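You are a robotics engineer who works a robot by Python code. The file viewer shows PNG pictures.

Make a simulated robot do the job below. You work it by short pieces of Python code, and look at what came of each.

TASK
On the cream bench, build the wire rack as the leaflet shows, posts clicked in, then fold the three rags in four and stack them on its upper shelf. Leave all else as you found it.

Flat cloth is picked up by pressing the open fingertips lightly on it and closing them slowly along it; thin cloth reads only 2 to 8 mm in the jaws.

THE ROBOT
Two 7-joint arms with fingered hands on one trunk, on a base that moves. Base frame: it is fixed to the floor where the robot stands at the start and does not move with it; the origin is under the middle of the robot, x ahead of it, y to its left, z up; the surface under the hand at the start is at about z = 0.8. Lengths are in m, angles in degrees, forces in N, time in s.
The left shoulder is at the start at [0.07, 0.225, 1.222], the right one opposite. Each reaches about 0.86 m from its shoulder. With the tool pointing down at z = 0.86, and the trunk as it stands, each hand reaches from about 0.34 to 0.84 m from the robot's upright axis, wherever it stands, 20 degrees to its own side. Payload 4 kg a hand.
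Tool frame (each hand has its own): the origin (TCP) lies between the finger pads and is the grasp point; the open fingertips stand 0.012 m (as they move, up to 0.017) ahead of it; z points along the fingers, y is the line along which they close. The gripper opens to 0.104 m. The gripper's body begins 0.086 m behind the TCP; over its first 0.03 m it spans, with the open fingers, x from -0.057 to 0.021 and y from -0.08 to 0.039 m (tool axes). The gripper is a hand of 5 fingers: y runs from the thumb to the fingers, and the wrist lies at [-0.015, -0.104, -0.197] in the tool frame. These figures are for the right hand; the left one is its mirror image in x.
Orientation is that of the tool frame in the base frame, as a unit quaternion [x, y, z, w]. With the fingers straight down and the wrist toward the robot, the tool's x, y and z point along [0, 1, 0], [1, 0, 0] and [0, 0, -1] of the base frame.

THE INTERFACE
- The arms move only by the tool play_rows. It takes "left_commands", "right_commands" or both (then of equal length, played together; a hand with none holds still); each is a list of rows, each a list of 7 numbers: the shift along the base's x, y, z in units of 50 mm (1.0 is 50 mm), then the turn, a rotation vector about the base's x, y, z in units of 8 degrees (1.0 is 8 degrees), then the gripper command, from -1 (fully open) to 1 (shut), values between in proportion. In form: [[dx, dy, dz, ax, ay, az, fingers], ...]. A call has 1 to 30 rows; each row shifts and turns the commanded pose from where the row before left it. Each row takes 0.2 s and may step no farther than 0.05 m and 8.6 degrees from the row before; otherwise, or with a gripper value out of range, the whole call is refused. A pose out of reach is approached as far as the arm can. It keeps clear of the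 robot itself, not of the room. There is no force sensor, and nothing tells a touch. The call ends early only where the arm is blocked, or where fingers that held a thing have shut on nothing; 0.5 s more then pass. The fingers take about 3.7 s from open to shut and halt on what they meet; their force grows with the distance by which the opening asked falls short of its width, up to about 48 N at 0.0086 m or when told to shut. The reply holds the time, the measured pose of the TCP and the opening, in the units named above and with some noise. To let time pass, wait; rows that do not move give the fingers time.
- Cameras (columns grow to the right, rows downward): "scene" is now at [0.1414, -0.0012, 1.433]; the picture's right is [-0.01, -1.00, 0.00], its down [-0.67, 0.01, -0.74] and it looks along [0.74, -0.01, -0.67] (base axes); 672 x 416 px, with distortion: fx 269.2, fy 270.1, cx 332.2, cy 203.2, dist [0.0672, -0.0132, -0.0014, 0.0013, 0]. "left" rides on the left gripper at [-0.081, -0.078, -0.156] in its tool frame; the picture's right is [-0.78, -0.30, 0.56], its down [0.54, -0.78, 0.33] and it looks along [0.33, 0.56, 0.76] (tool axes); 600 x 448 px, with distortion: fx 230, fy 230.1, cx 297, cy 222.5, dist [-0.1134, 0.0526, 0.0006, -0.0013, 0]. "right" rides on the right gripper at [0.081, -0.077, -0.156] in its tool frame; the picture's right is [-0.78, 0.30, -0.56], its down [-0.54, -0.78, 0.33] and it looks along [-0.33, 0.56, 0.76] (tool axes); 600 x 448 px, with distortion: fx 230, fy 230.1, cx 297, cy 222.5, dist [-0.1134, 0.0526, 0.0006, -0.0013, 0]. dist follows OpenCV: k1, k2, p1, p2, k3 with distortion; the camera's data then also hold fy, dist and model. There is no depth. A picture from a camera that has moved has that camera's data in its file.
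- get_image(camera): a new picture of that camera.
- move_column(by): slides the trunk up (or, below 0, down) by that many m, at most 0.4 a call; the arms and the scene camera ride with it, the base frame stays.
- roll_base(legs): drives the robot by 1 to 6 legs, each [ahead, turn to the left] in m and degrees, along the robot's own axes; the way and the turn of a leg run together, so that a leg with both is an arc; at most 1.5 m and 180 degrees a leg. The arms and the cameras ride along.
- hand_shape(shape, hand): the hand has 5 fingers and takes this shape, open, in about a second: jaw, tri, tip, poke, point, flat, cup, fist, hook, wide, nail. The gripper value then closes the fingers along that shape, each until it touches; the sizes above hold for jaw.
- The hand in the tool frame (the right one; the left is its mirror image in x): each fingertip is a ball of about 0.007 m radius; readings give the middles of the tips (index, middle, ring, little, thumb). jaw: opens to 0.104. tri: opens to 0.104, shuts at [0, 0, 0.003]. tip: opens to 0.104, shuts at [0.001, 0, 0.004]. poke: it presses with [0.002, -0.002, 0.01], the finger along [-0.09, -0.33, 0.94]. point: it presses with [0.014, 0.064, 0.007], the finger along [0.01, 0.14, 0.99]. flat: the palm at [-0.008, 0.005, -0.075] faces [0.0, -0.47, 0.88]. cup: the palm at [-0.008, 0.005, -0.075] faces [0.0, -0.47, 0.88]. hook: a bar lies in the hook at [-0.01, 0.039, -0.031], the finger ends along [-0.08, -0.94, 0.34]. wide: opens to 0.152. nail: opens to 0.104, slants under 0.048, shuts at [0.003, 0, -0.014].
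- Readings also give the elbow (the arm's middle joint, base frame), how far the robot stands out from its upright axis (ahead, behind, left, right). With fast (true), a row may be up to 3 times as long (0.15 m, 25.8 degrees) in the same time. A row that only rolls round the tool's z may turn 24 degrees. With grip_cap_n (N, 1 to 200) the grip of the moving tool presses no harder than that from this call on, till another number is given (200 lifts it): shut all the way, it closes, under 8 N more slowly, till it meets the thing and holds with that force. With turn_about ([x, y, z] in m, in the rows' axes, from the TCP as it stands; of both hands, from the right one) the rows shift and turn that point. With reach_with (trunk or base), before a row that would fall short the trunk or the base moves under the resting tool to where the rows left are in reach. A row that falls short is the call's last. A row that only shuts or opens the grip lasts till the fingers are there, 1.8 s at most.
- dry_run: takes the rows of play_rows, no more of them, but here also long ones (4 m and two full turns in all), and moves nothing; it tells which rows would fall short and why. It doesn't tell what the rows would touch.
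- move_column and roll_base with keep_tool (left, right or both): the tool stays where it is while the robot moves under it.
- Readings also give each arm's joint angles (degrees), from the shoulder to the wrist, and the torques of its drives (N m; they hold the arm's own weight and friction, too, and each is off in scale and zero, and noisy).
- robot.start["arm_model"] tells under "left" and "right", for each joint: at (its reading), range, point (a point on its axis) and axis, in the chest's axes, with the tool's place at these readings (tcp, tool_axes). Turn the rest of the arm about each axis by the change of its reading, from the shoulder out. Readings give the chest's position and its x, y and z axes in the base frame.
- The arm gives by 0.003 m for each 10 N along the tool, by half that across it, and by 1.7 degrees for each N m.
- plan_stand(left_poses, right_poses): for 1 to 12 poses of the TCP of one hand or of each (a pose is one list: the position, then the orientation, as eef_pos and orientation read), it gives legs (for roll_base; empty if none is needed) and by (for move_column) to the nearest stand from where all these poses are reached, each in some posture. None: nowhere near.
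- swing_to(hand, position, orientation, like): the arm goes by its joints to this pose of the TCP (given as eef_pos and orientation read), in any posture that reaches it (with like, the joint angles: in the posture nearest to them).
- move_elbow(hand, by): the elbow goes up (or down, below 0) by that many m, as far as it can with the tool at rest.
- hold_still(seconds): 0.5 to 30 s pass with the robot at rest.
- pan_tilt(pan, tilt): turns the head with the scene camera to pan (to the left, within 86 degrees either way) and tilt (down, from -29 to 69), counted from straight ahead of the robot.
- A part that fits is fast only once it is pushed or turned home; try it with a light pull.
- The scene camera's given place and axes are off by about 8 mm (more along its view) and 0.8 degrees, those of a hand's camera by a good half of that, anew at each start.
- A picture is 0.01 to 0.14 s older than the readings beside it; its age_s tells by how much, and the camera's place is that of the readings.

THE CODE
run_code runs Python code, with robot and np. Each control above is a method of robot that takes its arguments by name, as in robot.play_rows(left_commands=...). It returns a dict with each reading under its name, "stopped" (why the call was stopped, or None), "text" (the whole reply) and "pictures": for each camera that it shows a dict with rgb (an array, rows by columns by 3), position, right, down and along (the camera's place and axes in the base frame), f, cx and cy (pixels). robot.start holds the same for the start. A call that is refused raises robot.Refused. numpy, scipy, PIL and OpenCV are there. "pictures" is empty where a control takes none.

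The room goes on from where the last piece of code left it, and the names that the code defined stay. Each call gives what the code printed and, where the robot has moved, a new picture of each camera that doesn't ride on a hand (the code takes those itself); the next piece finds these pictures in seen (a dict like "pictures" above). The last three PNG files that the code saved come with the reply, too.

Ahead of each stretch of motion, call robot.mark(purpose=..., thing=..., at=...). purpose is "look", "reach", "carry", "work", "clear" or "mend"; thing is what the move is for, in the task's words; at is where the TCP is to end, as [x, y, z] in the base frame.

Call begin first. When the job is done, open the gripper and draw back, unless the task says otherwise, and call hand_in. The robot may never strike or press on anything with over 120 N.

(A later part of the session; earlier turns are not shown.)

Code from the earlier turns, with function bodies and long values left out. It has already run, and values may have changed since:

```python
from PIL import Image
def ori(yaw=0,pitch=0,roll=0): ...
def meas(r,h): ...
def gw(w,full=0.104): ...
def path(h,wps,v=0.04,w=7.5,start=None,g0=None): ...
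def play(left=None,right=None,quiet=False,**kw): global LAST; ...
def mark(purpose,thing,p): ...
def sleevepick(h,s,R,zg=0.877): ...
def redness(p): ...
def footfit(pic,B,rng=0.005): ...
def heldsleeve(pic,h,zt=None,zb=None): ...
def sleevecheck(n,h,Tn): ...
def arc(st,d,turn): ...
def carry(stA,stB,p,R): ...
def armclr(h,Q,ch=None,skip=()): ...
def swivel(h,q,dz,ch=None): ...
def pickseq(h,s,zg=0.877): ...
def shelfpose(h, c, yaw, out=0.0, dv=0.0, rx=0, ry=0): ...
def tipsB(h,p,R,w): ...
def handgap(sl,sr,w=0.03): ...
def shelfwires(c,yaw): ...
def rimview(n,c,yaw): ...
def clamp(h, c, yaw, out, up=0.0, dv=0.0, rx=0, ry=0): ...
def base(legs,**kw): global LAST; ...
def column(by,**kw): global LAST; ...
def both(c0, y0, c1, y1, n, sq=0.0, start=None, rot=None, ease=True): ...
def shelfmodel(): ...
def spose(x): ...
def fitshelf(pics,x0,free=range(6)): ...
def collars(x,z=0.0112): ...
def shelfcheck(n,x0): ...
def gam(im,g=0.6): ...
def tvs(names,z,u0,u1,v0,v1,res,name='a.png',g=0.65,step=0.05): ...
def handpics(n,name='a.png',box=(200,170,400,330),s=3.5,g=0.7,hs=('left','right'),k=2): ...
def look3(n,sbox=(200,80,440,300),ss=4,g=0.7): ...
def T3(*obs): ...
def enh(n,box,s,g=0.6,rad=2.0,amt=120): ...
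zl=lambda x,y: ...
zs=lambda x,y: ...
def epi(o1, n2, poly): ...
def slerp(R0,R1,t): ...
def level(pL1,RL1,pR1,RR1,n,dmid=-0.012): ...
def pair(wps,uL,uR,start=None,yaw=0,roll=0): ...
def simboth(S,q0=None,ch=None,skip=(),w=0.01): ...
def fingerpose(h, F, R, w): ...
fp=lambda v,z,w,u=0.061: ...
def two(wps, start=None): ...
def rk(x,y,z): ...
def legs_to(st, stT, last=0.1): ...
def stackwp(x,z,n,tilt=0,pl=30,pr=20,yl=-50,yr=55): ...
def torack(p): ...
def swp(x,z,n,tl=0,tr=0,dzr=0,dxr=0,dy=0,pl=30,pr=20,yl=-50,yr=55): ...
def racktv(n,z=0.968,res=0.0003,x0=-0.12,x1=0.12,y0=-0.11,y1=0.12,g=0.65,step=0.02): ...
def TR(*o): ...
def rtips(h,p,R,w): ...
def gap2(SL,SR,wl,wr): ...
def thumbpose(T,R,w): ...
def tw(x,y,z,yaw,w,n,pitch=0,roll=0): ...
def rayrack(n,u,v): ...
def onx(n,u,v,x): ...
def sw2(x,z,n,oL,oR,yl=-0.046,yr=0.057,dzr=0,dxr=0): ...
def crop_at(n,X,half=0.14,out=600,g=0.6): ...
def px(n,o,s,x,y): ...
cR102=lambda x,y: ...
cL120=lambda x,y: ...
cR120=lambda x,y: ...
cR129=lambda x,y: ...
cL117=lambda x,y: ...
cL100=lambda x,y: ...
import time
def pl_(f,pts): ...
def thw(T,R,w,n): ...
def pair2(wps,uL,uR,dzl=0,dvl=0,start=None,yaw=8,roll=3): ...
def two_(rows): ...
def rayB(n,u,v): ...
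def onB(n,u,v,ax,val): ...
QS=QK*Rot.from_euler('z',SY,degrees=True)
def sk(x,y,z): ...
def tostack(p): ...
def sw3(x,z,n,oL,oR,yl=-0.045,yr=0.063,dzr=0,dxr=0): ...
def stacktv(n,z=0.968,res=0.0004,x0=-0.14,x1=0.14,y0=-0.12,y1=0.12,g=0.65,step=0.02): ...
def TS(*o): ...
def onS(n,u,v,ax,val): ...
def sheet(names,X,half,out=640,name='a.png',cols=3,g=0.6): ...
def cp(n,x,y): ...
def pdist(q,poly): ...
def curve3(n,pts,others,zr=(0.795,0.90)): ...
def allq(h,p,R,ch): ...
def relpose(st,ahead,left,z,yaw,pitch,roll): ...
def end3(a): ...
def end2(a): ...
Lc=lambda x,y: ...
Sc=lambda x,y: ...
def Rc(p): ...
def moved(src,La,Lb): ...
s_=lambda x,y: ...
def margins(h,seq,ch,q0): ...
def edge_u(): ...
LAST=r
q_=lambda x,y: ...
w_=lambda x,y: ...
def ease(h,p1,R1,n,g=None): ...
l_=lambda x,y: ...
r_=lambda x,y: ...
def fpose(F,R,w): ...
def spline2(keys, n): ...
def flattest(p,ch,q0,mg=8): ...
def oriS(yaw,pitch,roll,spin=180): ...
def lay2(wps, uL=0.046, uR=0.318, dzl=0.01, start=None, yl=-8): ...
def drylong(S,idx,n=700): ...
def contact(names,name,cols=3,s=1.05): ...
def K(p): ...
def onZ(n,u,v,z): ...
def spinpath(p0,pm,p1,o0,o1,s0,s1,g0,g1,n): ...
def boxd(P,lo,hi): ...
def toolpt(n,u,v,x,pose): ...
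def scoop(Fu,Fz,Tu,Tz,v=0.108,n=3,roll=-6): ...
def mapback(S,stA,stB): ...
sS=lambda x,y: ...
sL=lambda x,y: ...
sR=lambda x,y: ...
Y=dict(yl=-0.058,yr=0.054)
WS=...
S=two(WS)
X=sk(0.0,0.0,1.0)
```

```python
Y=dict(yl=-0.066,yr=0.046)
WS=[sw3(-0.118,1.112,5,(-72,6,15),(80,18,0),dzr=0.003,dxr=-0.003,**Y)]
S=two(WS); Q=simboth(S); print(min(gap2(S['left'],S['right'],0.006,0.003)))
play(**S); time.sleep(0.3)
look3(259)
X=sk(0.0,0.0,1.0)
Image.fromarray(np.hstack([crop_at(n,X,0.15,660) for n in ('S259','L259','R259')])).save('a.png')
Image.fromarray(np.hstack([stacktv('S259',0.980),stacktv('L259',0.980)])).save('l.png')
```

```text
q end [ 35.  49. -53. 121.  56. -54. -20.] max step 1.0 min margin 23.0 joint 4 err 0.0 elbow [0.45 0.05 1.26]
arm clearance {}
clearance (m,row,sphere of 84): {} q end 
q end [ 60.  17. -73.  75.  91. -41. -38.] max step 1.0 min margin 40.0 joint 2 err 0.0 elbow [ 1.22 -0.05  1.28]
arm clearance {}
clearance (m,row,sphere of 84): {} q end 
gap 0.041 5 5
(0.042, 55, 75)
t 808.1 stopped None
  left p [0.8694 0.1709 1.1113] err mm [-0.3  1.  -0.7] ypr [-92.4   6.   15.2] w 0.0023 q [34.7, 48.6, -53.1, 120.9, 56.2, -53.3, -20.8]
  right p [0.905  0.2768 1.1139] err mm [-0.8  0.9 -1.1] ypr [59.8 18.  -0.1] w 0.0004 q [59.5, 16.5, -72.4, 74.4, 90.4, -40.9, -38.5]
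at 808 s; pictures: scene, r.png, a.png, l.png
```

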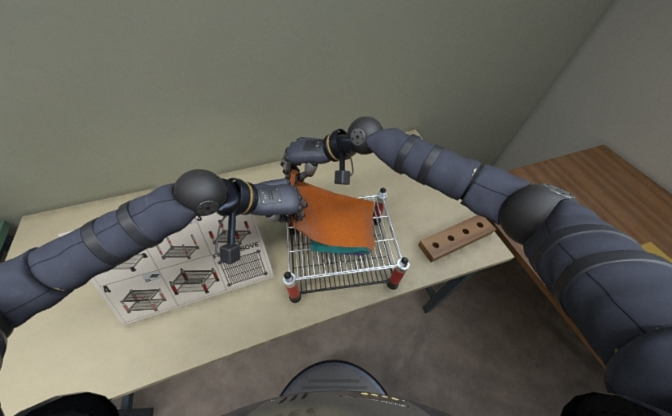

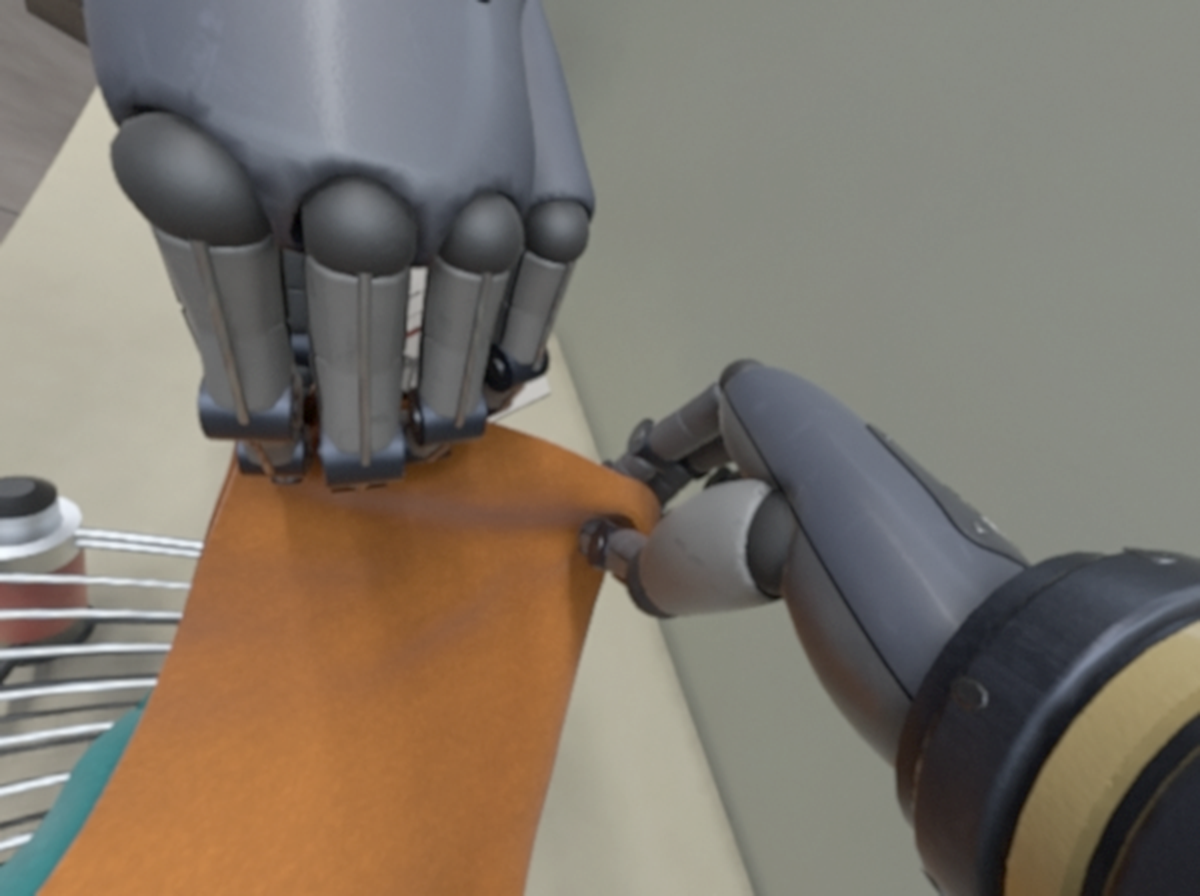

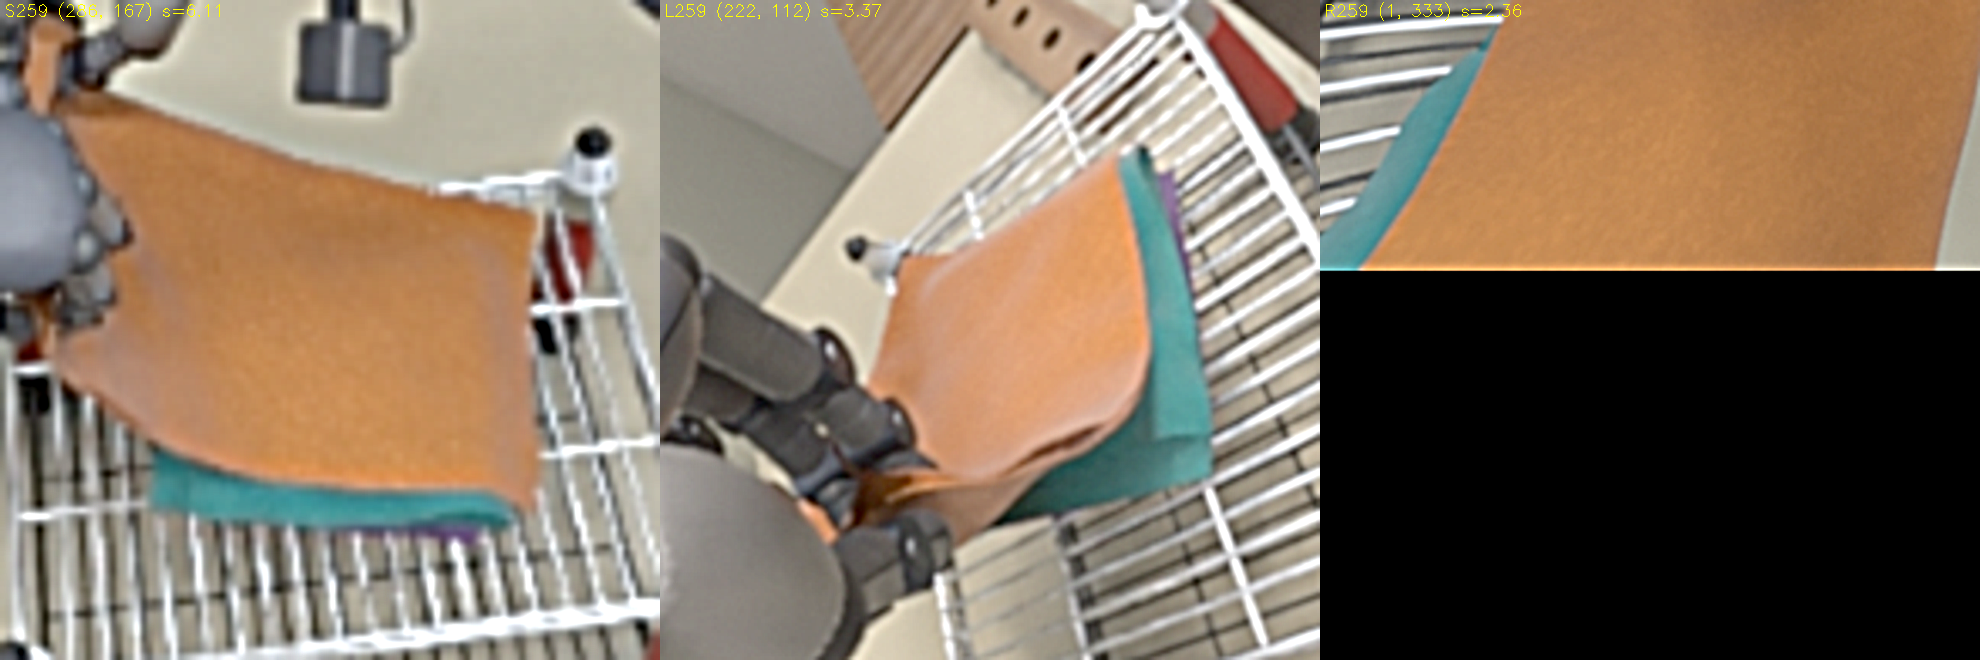

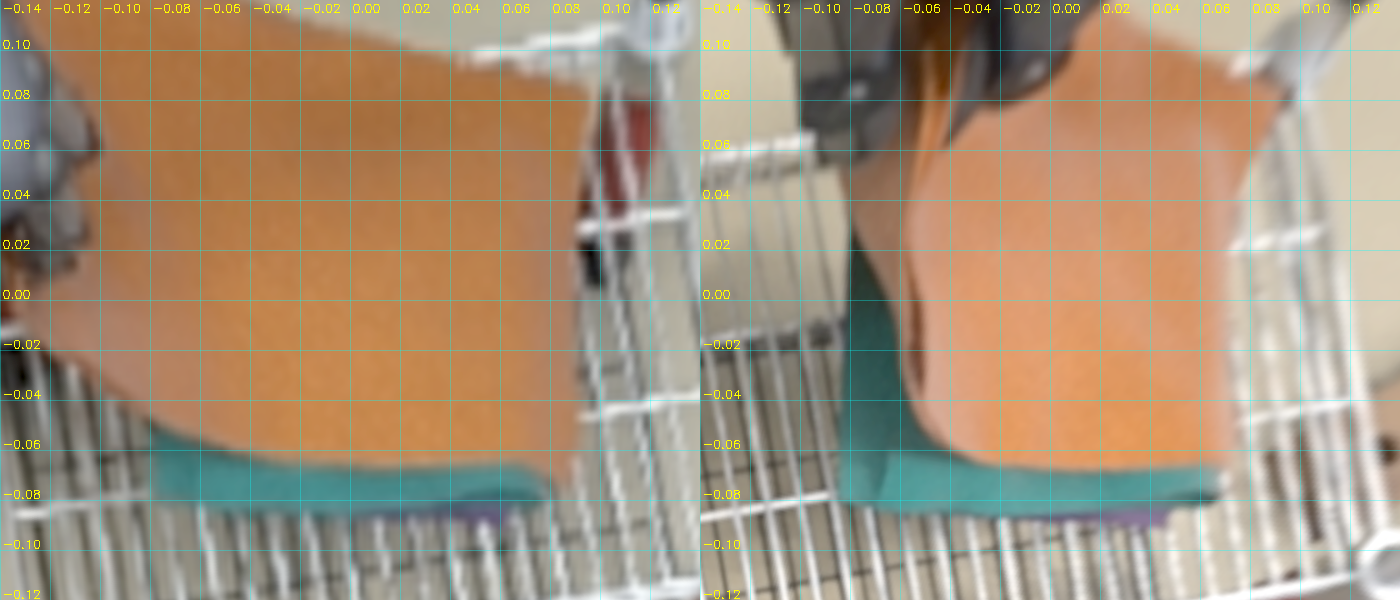

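```python
WS=[sw3(-0.137,1.110,4,(-73,5,15),(80,16,0),dzr=0.002,dxr=-0.002,**Y)]
S=two(WS); Q=simboth(S)
play(**S); time.sleep(0.3)
look3(260)
X=sk(0.0,0.0,1.0)
Image.fromarray(np.hstack([crop_at(n,X,0.15,660) for n in ('S260','L260','R260')])).save('a.png')
Image.fromarray(np.hstack([stacktv('S260',0.980),stacktv('L260',0.980)])).save('l.png')
```

```text
q end [ 35.  51. -53. 120.  60. -53. -24.] max step 1.0 min margin 23.0 joint 4 err 0.0 elbow [0.44 0.05 1.27]
arm clearance {}
clearance (m,row,sphere of 84): {} q end 
q end [ 61.  13. -74.  72.  88. -42. -35.] max step 1.0 min margin 36.0 joint 2 err 0.0 elbow [ 1.2  -0.04  1.29]
arm clearance {}
clearance (m,row,sphere of 84): {} q end 
gap 0.041 4 4
t 809.4 stopped None
  left p [0.8523 0.1773 1.1086] err mm [ 0.5  0.8 -1.4] ypr [-93.5   5.   14.8] w 0.0023 q [35.0, 51.3, -52.9, 120.2, 60.2, -52.5, -24.6]
  right p [0.8885 0.2832 1.1101] err mm [-0.5  1.  -1.9] ypr [59.8 16.1 -0.3] w 0.0004 q [61.6, 13.4, -75.1, 71.8, 89.2, -40.7, -35.9]
at 810 s; pictures: scene, r.png, a.png, l.png
```

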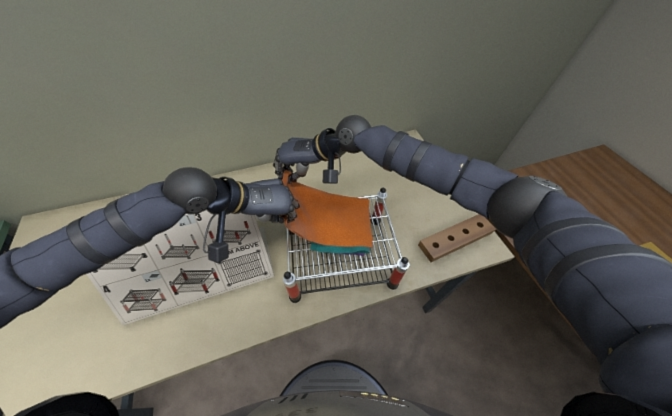

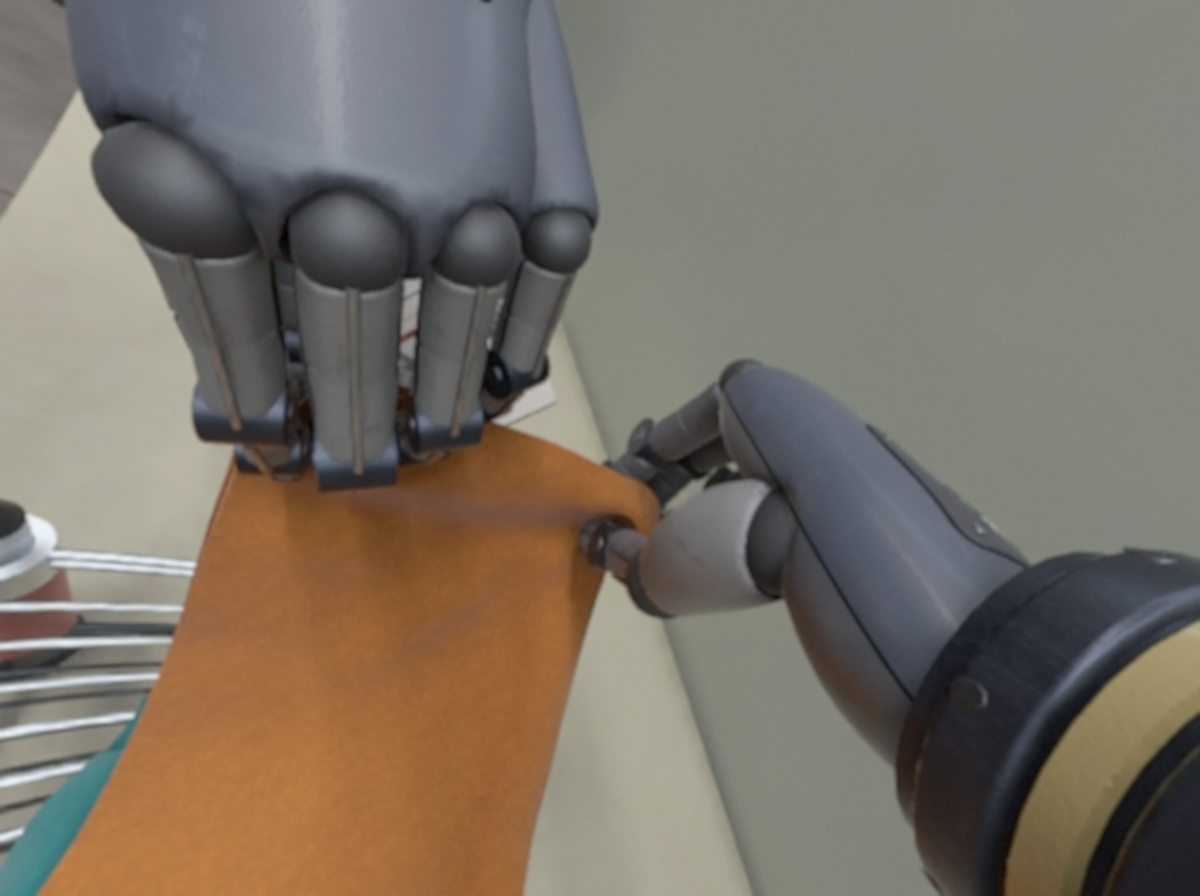

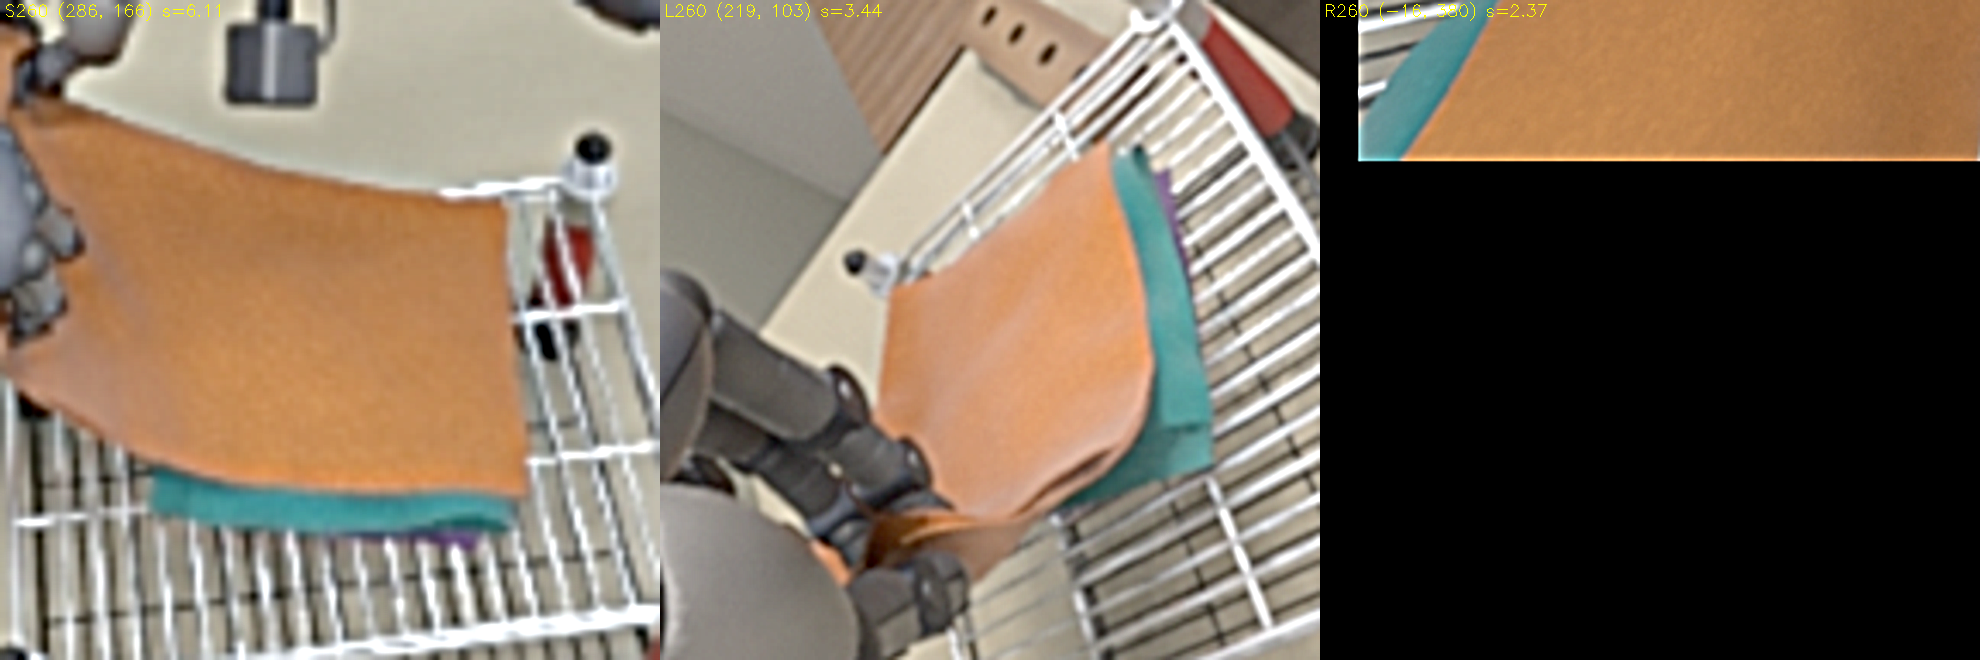

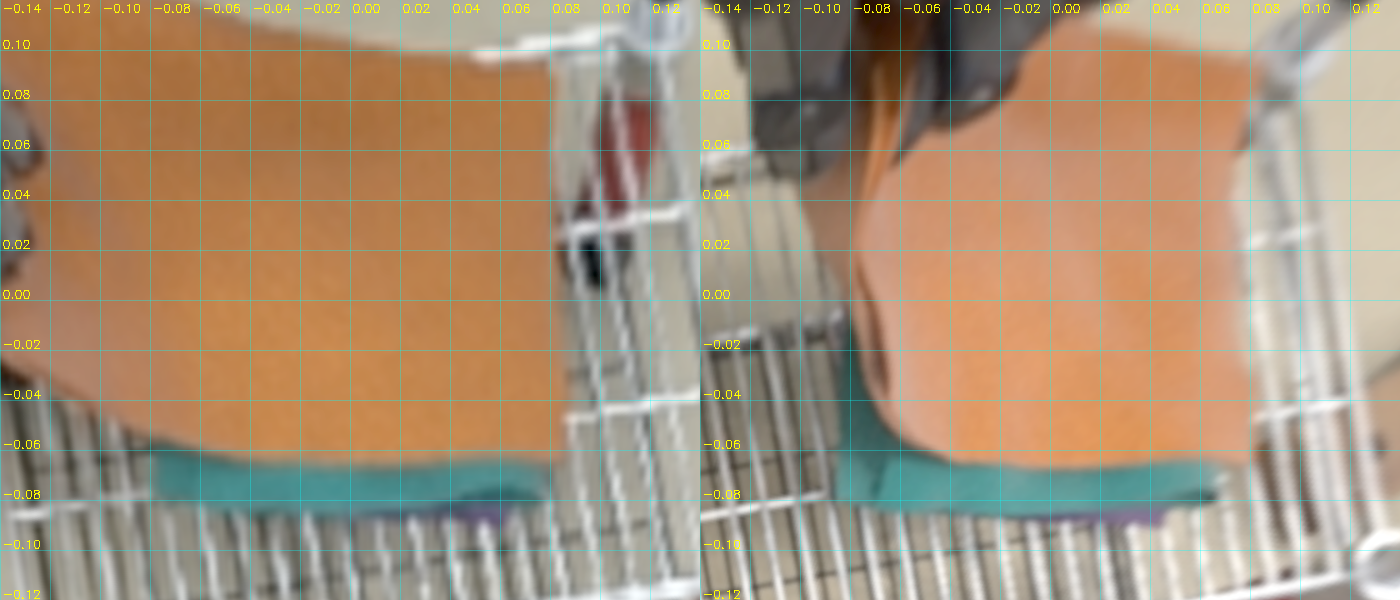

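```python
print('near',TS(('S260',286+527/6.11,166+495/6.11),('L260',219+(1105-660)/3.44,103+143/3.44)))
print('far',TS(('S260',286+503/6.11,166+200/6.11),('L260',219+(890-660)/3.44,103+287/3.44)))
Y=dict(yl=-0.052,yr=0.060)
WS=[sw3(-0.078,1.112,4,(-74,2,15),(80,20,0),yl=-0.058,yr=0.054,dzr=0.002),sw3(-0.022,1.068,5,(-77,-5,14),(80,27,-2),yl=-0.054,yr=0.058,dzr=0.002),sw3(0.022,1.030,4,(-80,-11,13),(80,32,-3),dzr=0.002,**Y),sw3(0.050,1.012,3,(-80,-14,13),(80,35,-3),dzr=0.003,**Y)]
S=two(WS+[sw3(0.11,1.006,3,(-80,-14,13),(80,35,-3),dzr=0.003,**Y)]); Q=simboth(S,w=0.02); print(min(gap2(S['left'],S['right'],0.02,0.02)))
print(drylong(S,list(range(len(S['left']))),30))
for h in S: print(h,np.array([tostack(t) for t in tipsB(h,*S[h][15][:2],0.004)]).round(3).tolist())
```

```text
near (array([ 0.0876, -0.0598,  0.9708]), [[-0.0, -0.2], [0.4, -0.1]])
far (array([0.0811, 0.09  , 0.9836]), [[0.1, 0.2], [-0.2, 0.1]])
q end [ 46.   1. -74.  80.  37. -69. -16.] max step 3.0 min margin 24.0 joint 2 err 0.0 elbow [0.72 0.06 1.21]
arm clearance {}
clearance (m,row,sphere of 84): {'rack': (0.0318, 18, 0), 'postNR': (0.0363, 18, 2)} q end 
q end [  34.   32.  -44.   59.  125.  -58. -101.] max step 5.0 min margin 39.0 joint 5 err 0.0 elbow [ 1.27 -0.18  1.21]
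arm clearance {}
clearance (m,row,sphere of 84): {'rack': (0.0308, 18, 68)} q end 
gap 0.031 19 19
(0.031, 55, 75)
every row is in reach
left fin
left [[0.058, -0.056, 1.005], [0.056, -0.039, 1.008], [0.056, -0.024, 1.015], [0.04, -0.053, 1.012]]
right [[0.039, 0.056, 1.017], [0.043, 0.073, 1.017], [0.047, 0.088, 1.022], [0.056, 0.059, 1.007]]
at 810 s; pictures: scene
```

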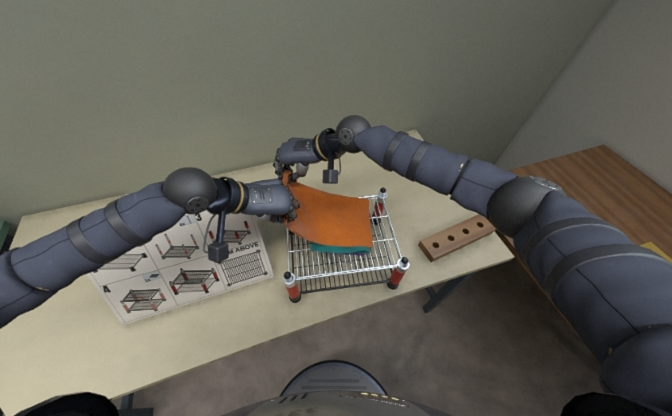

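```python
Y=dict(yl=-0.048,yr=0.064)
WS=[sw3(-0.078,1.112,4,(-74,2,15),(80,20,0),yl=-0.056,yr=0.056,dzr=0.002),sw3(-0.022,1.068,5,(-77,-5,14),(80,27,-2),yl=-0.051,yr=0.061,dzr=0.002),sw3(0.020,1.030,4,(-80,-11,13),(80,32,-3),dzr=0.003,**Y),sw3(0.046,1.010,3,(-80,-14,13),(80,35,-3),dzr=0.005,**Y)]
S=two(WS)
mark('work','orange rag',sk(0.056,-0.048,1.003))
play(**S); time.sleep(0.3)
look3(261)
X=sk(0.0,0.0,1.0)
Image.fromarray(np.hstack([crop_at(n,X,0.14,660) for n in ('S261','L261','R261')])).save('a.png')
```

```text
t 813.3 stopped None
  left p [1.0303 0.1305 1.0091] err mm [ 0.7  0.9 -0.9] ypr [-100.4  -14.    13.3] w 0.0023 q [44.6, 10.9, -71.5, 89.3, 40.2, -69.5, -18.9]
  right p [1.0695 0.2353 1.0135] err mm [ 0.8  0.8 -1.5] ypr [59.7 35.3 -3.2] w 0.0004 q [36.2, 26.8, -47.8, 60.4, 123.2, -51.5, -97.1]
at 813 s; pictures: scene, l.png, r.png, a.png
```

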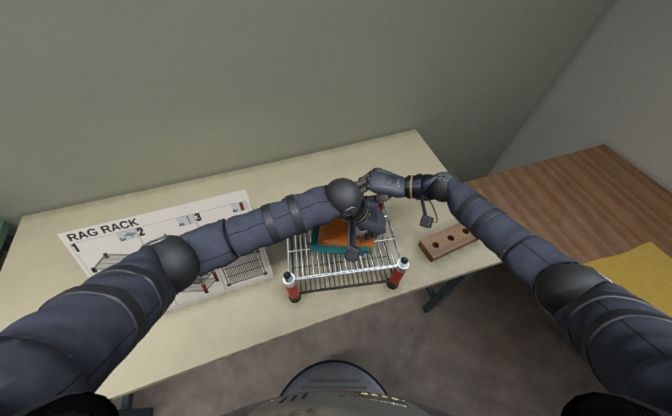

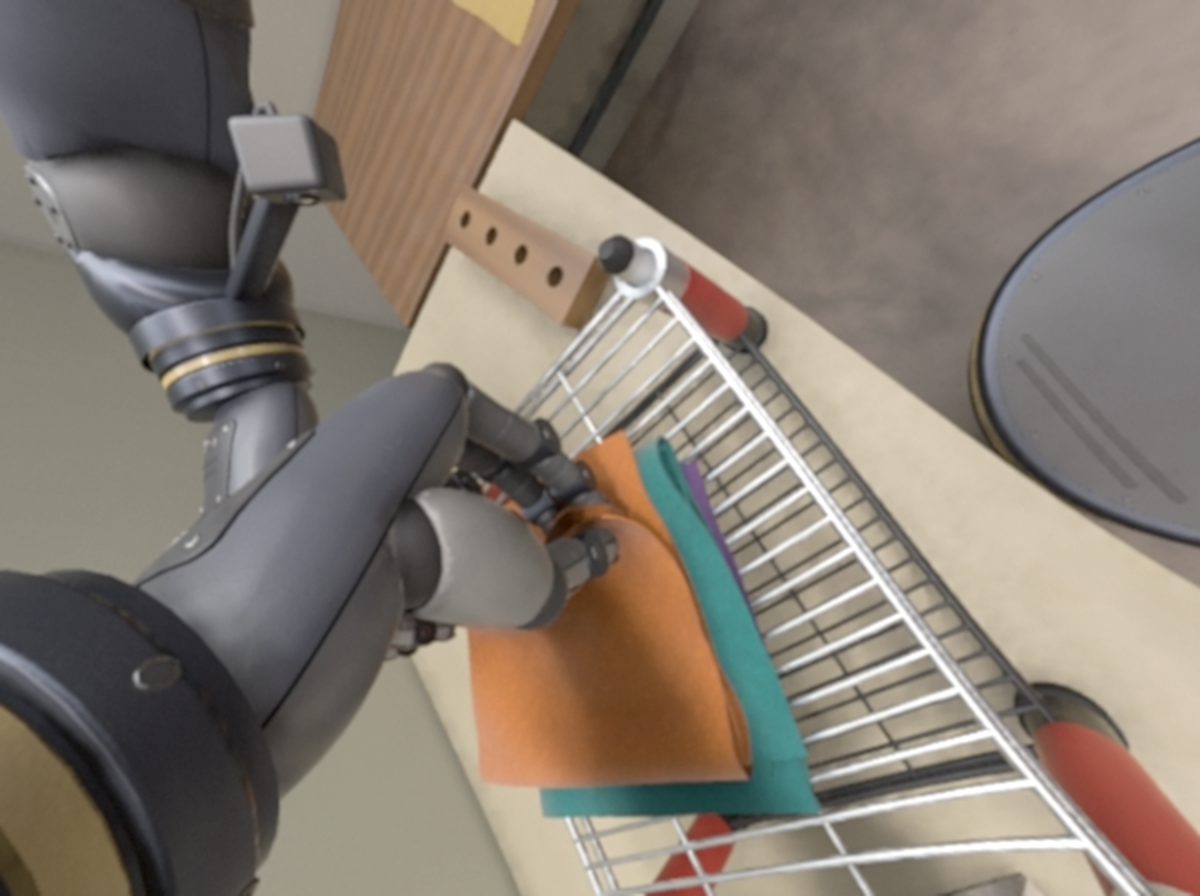

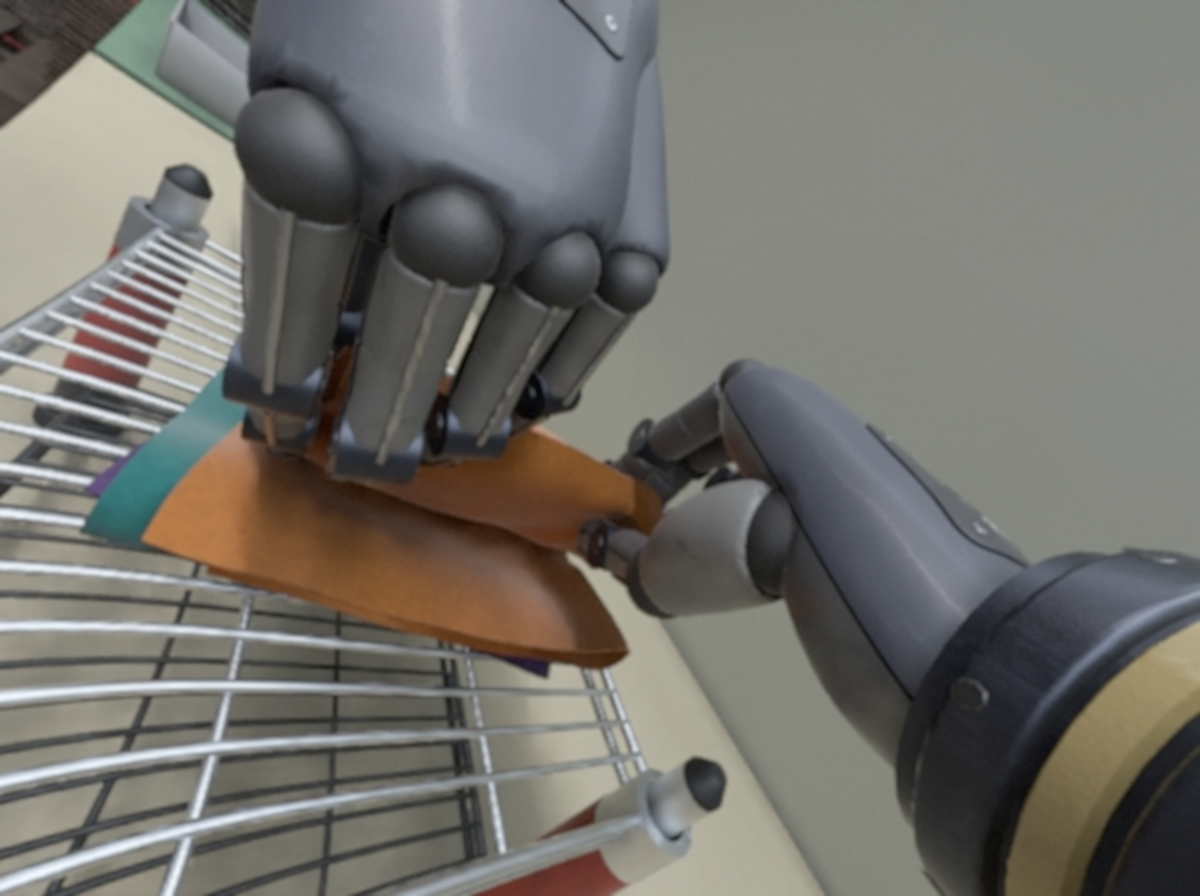

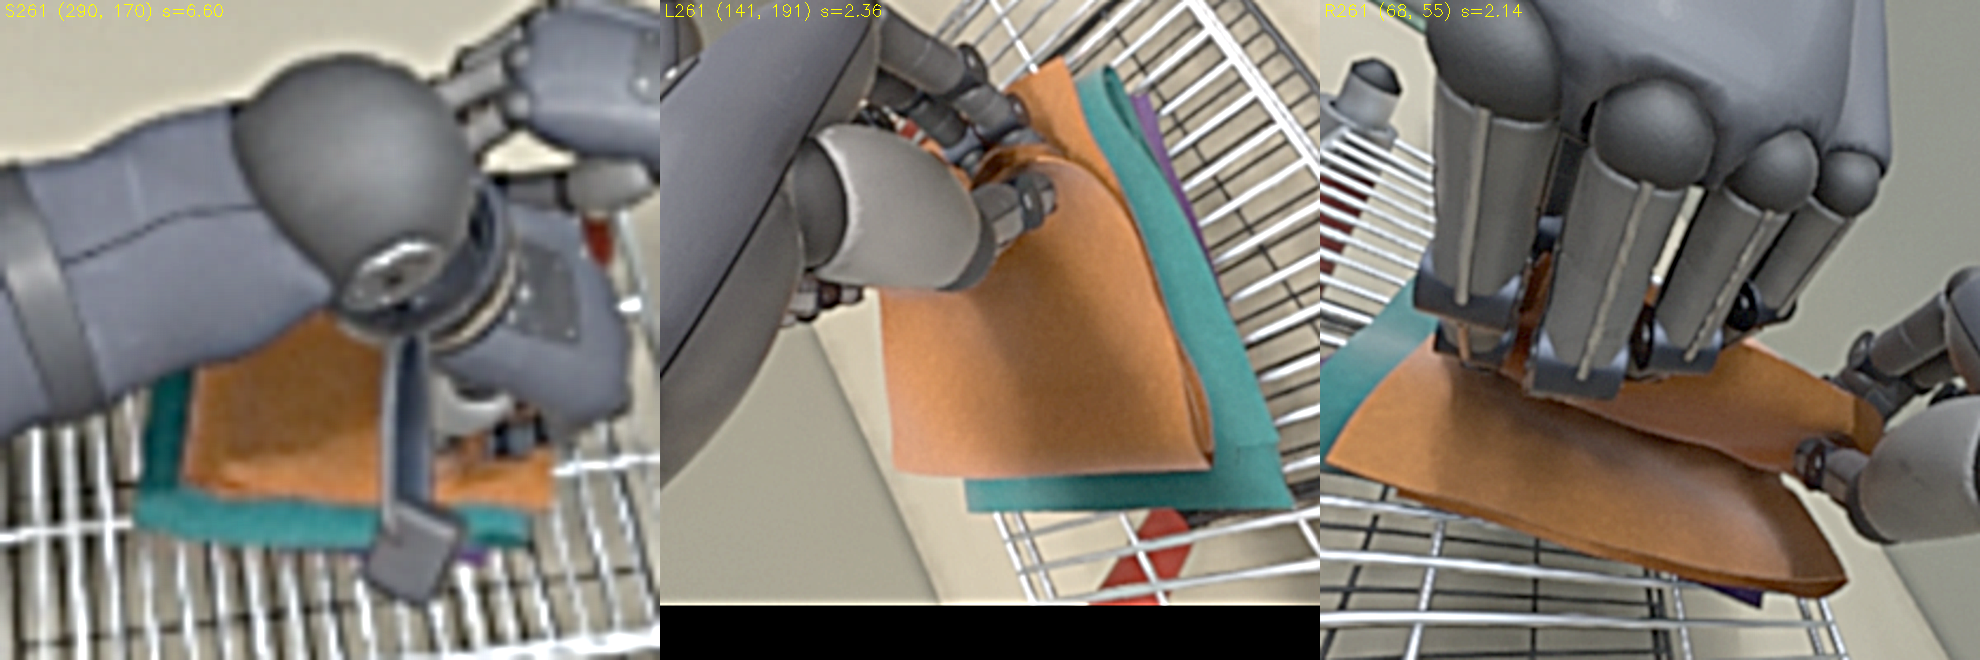

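```python
print('foot near',TS(('S261',290+552/6.6,170+508/6.6),('L261',312,216),('R261',71,270.5)))
print('crease near',TS(('S261',290+185/6.6,170+487/6.6),('L261',374.5,390)))
for z in (0.98,0.985,0.99): print('foot far',onS('R261',314,327,2,z),'crease far',onS('L261',240,388,2,z+0.01))
print('teal near left',TS(('S261',290+138/6.6,170+523/6.6),('L261',409,405)),'teal near right',TS(('S261',290+532/6.6,170+540/6.6),('L261',332,219),('R261',41,266)))
pr=meas(LAST,'right'); pl=meas(LAST,'left'); print(tostack(pl[0]),tostack(pr[0]))
# top edge of the flap near the right pinch, in the plane of the index finger
for nm,(x,y),xx in (('flap edge at index',(610,462),0.012),('flap corner',(660,505),-0.02),('fold under thumb',(575,552),0.0)):
    t,b=toolpt('R261',x/2,y/2,xx,pr); print(nm,t,tostack(b).round(3))
Image.fromarray(np.hstack([enh('R261',(230,190,350,310),7),enh('L261',(235,215,355,335),7)])).save('a.png')
```

```text
foot near (array([ 0.0882, -0.0639,  0.9789]), [[-1.0, -0.1], [-1.2, -1.8], [-2.3, 1.4]])
crease near (array([-0.0562, -0.0695,  0.9977]), [[0.1, -0.4], [1.4, -0.0]])
foot far [0.074 0.106 0.98 ] crease far [-0.052  0.11   0.99 ]
foot far [0.078 0.099 0.985] crease far [-0.05   0.102  0.995]
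foot far [0.083 0.092 0.99 ] crease far [-0.047  0.093  1.   ]
teal near left (array([-0.0753, -0.0802,  0.9824]), [[-0.0, 0.3], [-1.0, 0.2]]) teal near right (array([ 0.0803, -0.0746,  0.9676]), [[-1.2, 0.5], [-2.7, -2.3], [-0.4, 1.1]])
[ 0.0463 -0.0469  1.0091] [0.0465 0.065  1.0135]
flap edge at index [ 0.012   0.0218 -0.0145] [0.035 0.054 1.037]
flap corner [-0.02    0.0208 -0.0103] [0.04  0.086 1.035]
fold under thumb [ 0.     -0.0081  0.0128] [0.046 0.066 0.998]
at 813 s; pictures: a.png
```

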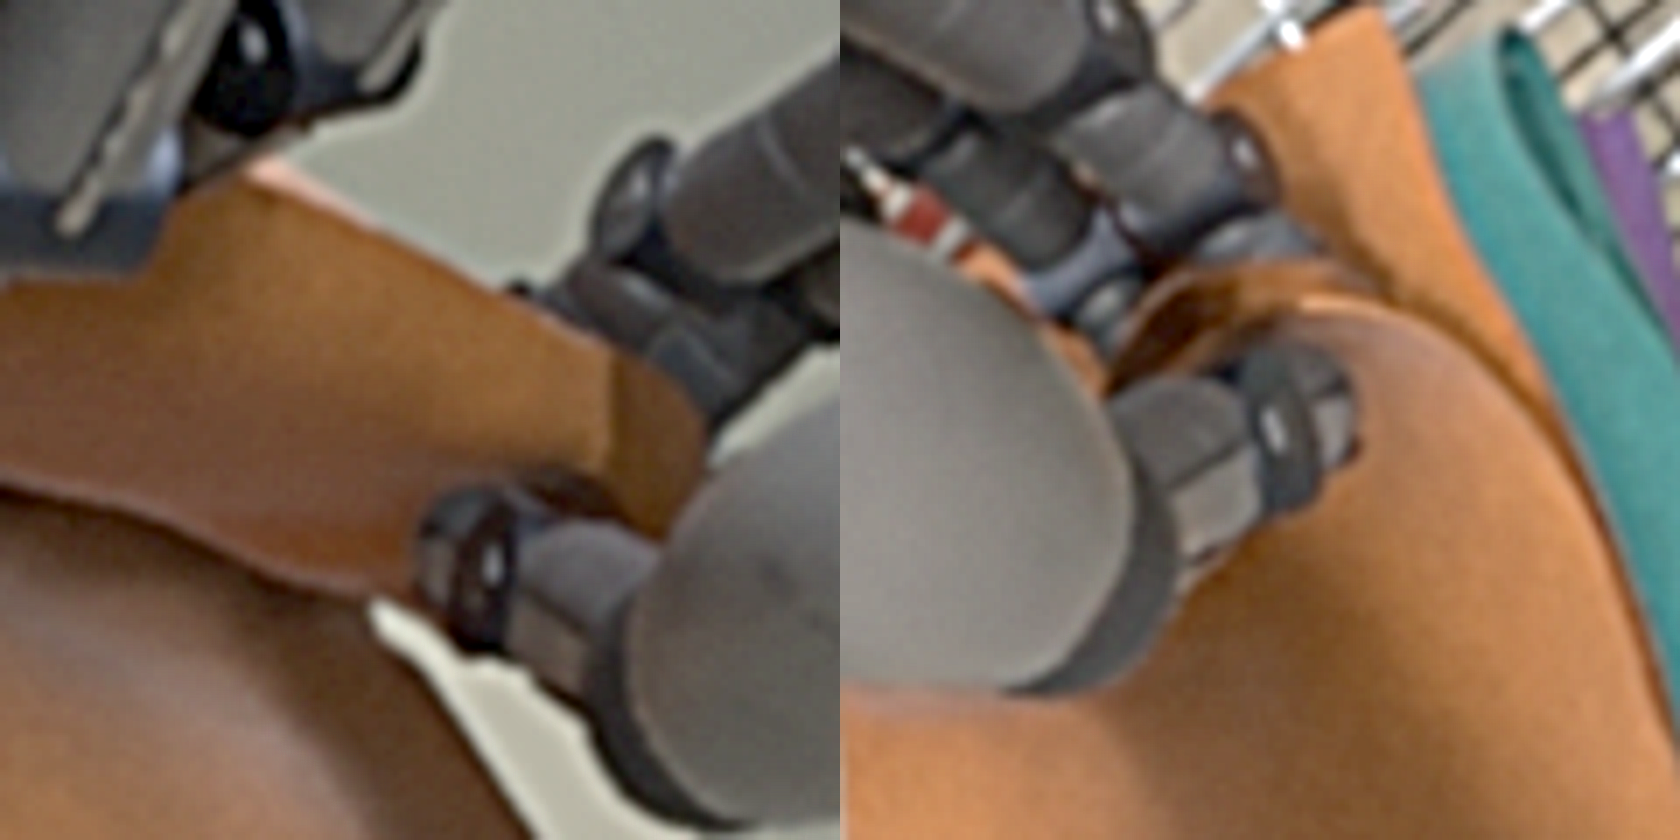

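```python
oL=QS*ori(-80,-14,13); oR=QS*ori(80,35,-3)
S={'left':path('left',[dict(p=sk(0.049,-0.048,1.004),R=oL,n=1),dict(g=gw(0.013),n=1),dict(p=sk(0.075,-0.048,1.002),g=gw(0.02),n=3),dict(p=sk(0.112,-0.048,0.999),n=3)]),
   'right':path('right',[dict(p=sk(0.049,0.064,1.0145),R=oR,n=1),dict(g=gw(0.013),n=1),dict(p=sk(0.075,0.064,1.013),R=QS*ori(80,28,-3),g=gw(0.02),n=3),dict(p=sk(0.112,0.064,1.007),R=QS*ori(80,25,-3),n=3)])}
Q=simboth(S,w=0.02)
mark('clear','orange rag',sk(0.112,-0.048,1.0))
play(**S)
look3(262)
X=sk(0.0,0.0,1.0)
Image.fromarray(np.hstack([crop_at(n,X,0.14,660) for n in ('S262','L262','R262')])).save('a.png')
```

```text
q end [ 45.   0. -73.  78.  37. -68. -17.] max step 2.0 min margin 23.0 joint 2 err 0.0 elbow [0.72 0.06 1.21]
arm clearance {}
clearance (m,row,sphere of 84): {'rack': (0.0248, 7, 0), 'postNR': (0.0357, 7, 3)} q end 
q end [ 39.  34. -52.  64. 118. -52. -90.] max step 2.0 min margin 41.0 joint 5 err 0.0 elbow [ 1.28 -0.17  1.23]
arm clearance {}
clearance (m,row,sphere of 84): {'rack': (0.0311, 7, 68), 'postFR': (0.0361, 7, 51)} q end 
gap 0.03 8 8
t 816.2 stopped None
  left p [1.0913 0.1071 0.9975] err mm [-0.2  0.5 -1.5] ypr [-100.5  -14.    13.1] w 0.019 q [45.0, -0.1, -73.3, 78.0, 37.1, -67.8, -17.6]
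  right p [1.1306 0.2123 1.0053] err mm [ 0.1  0.7 -1.7] ypr [59.8 25.  -3.4] w 0.0201 q [38.4, 33.9, -50.5, 63.6, 116.5, -52.9, -89.8]
at 816 s; pictures: scene, l.png, r.png, a.png
```

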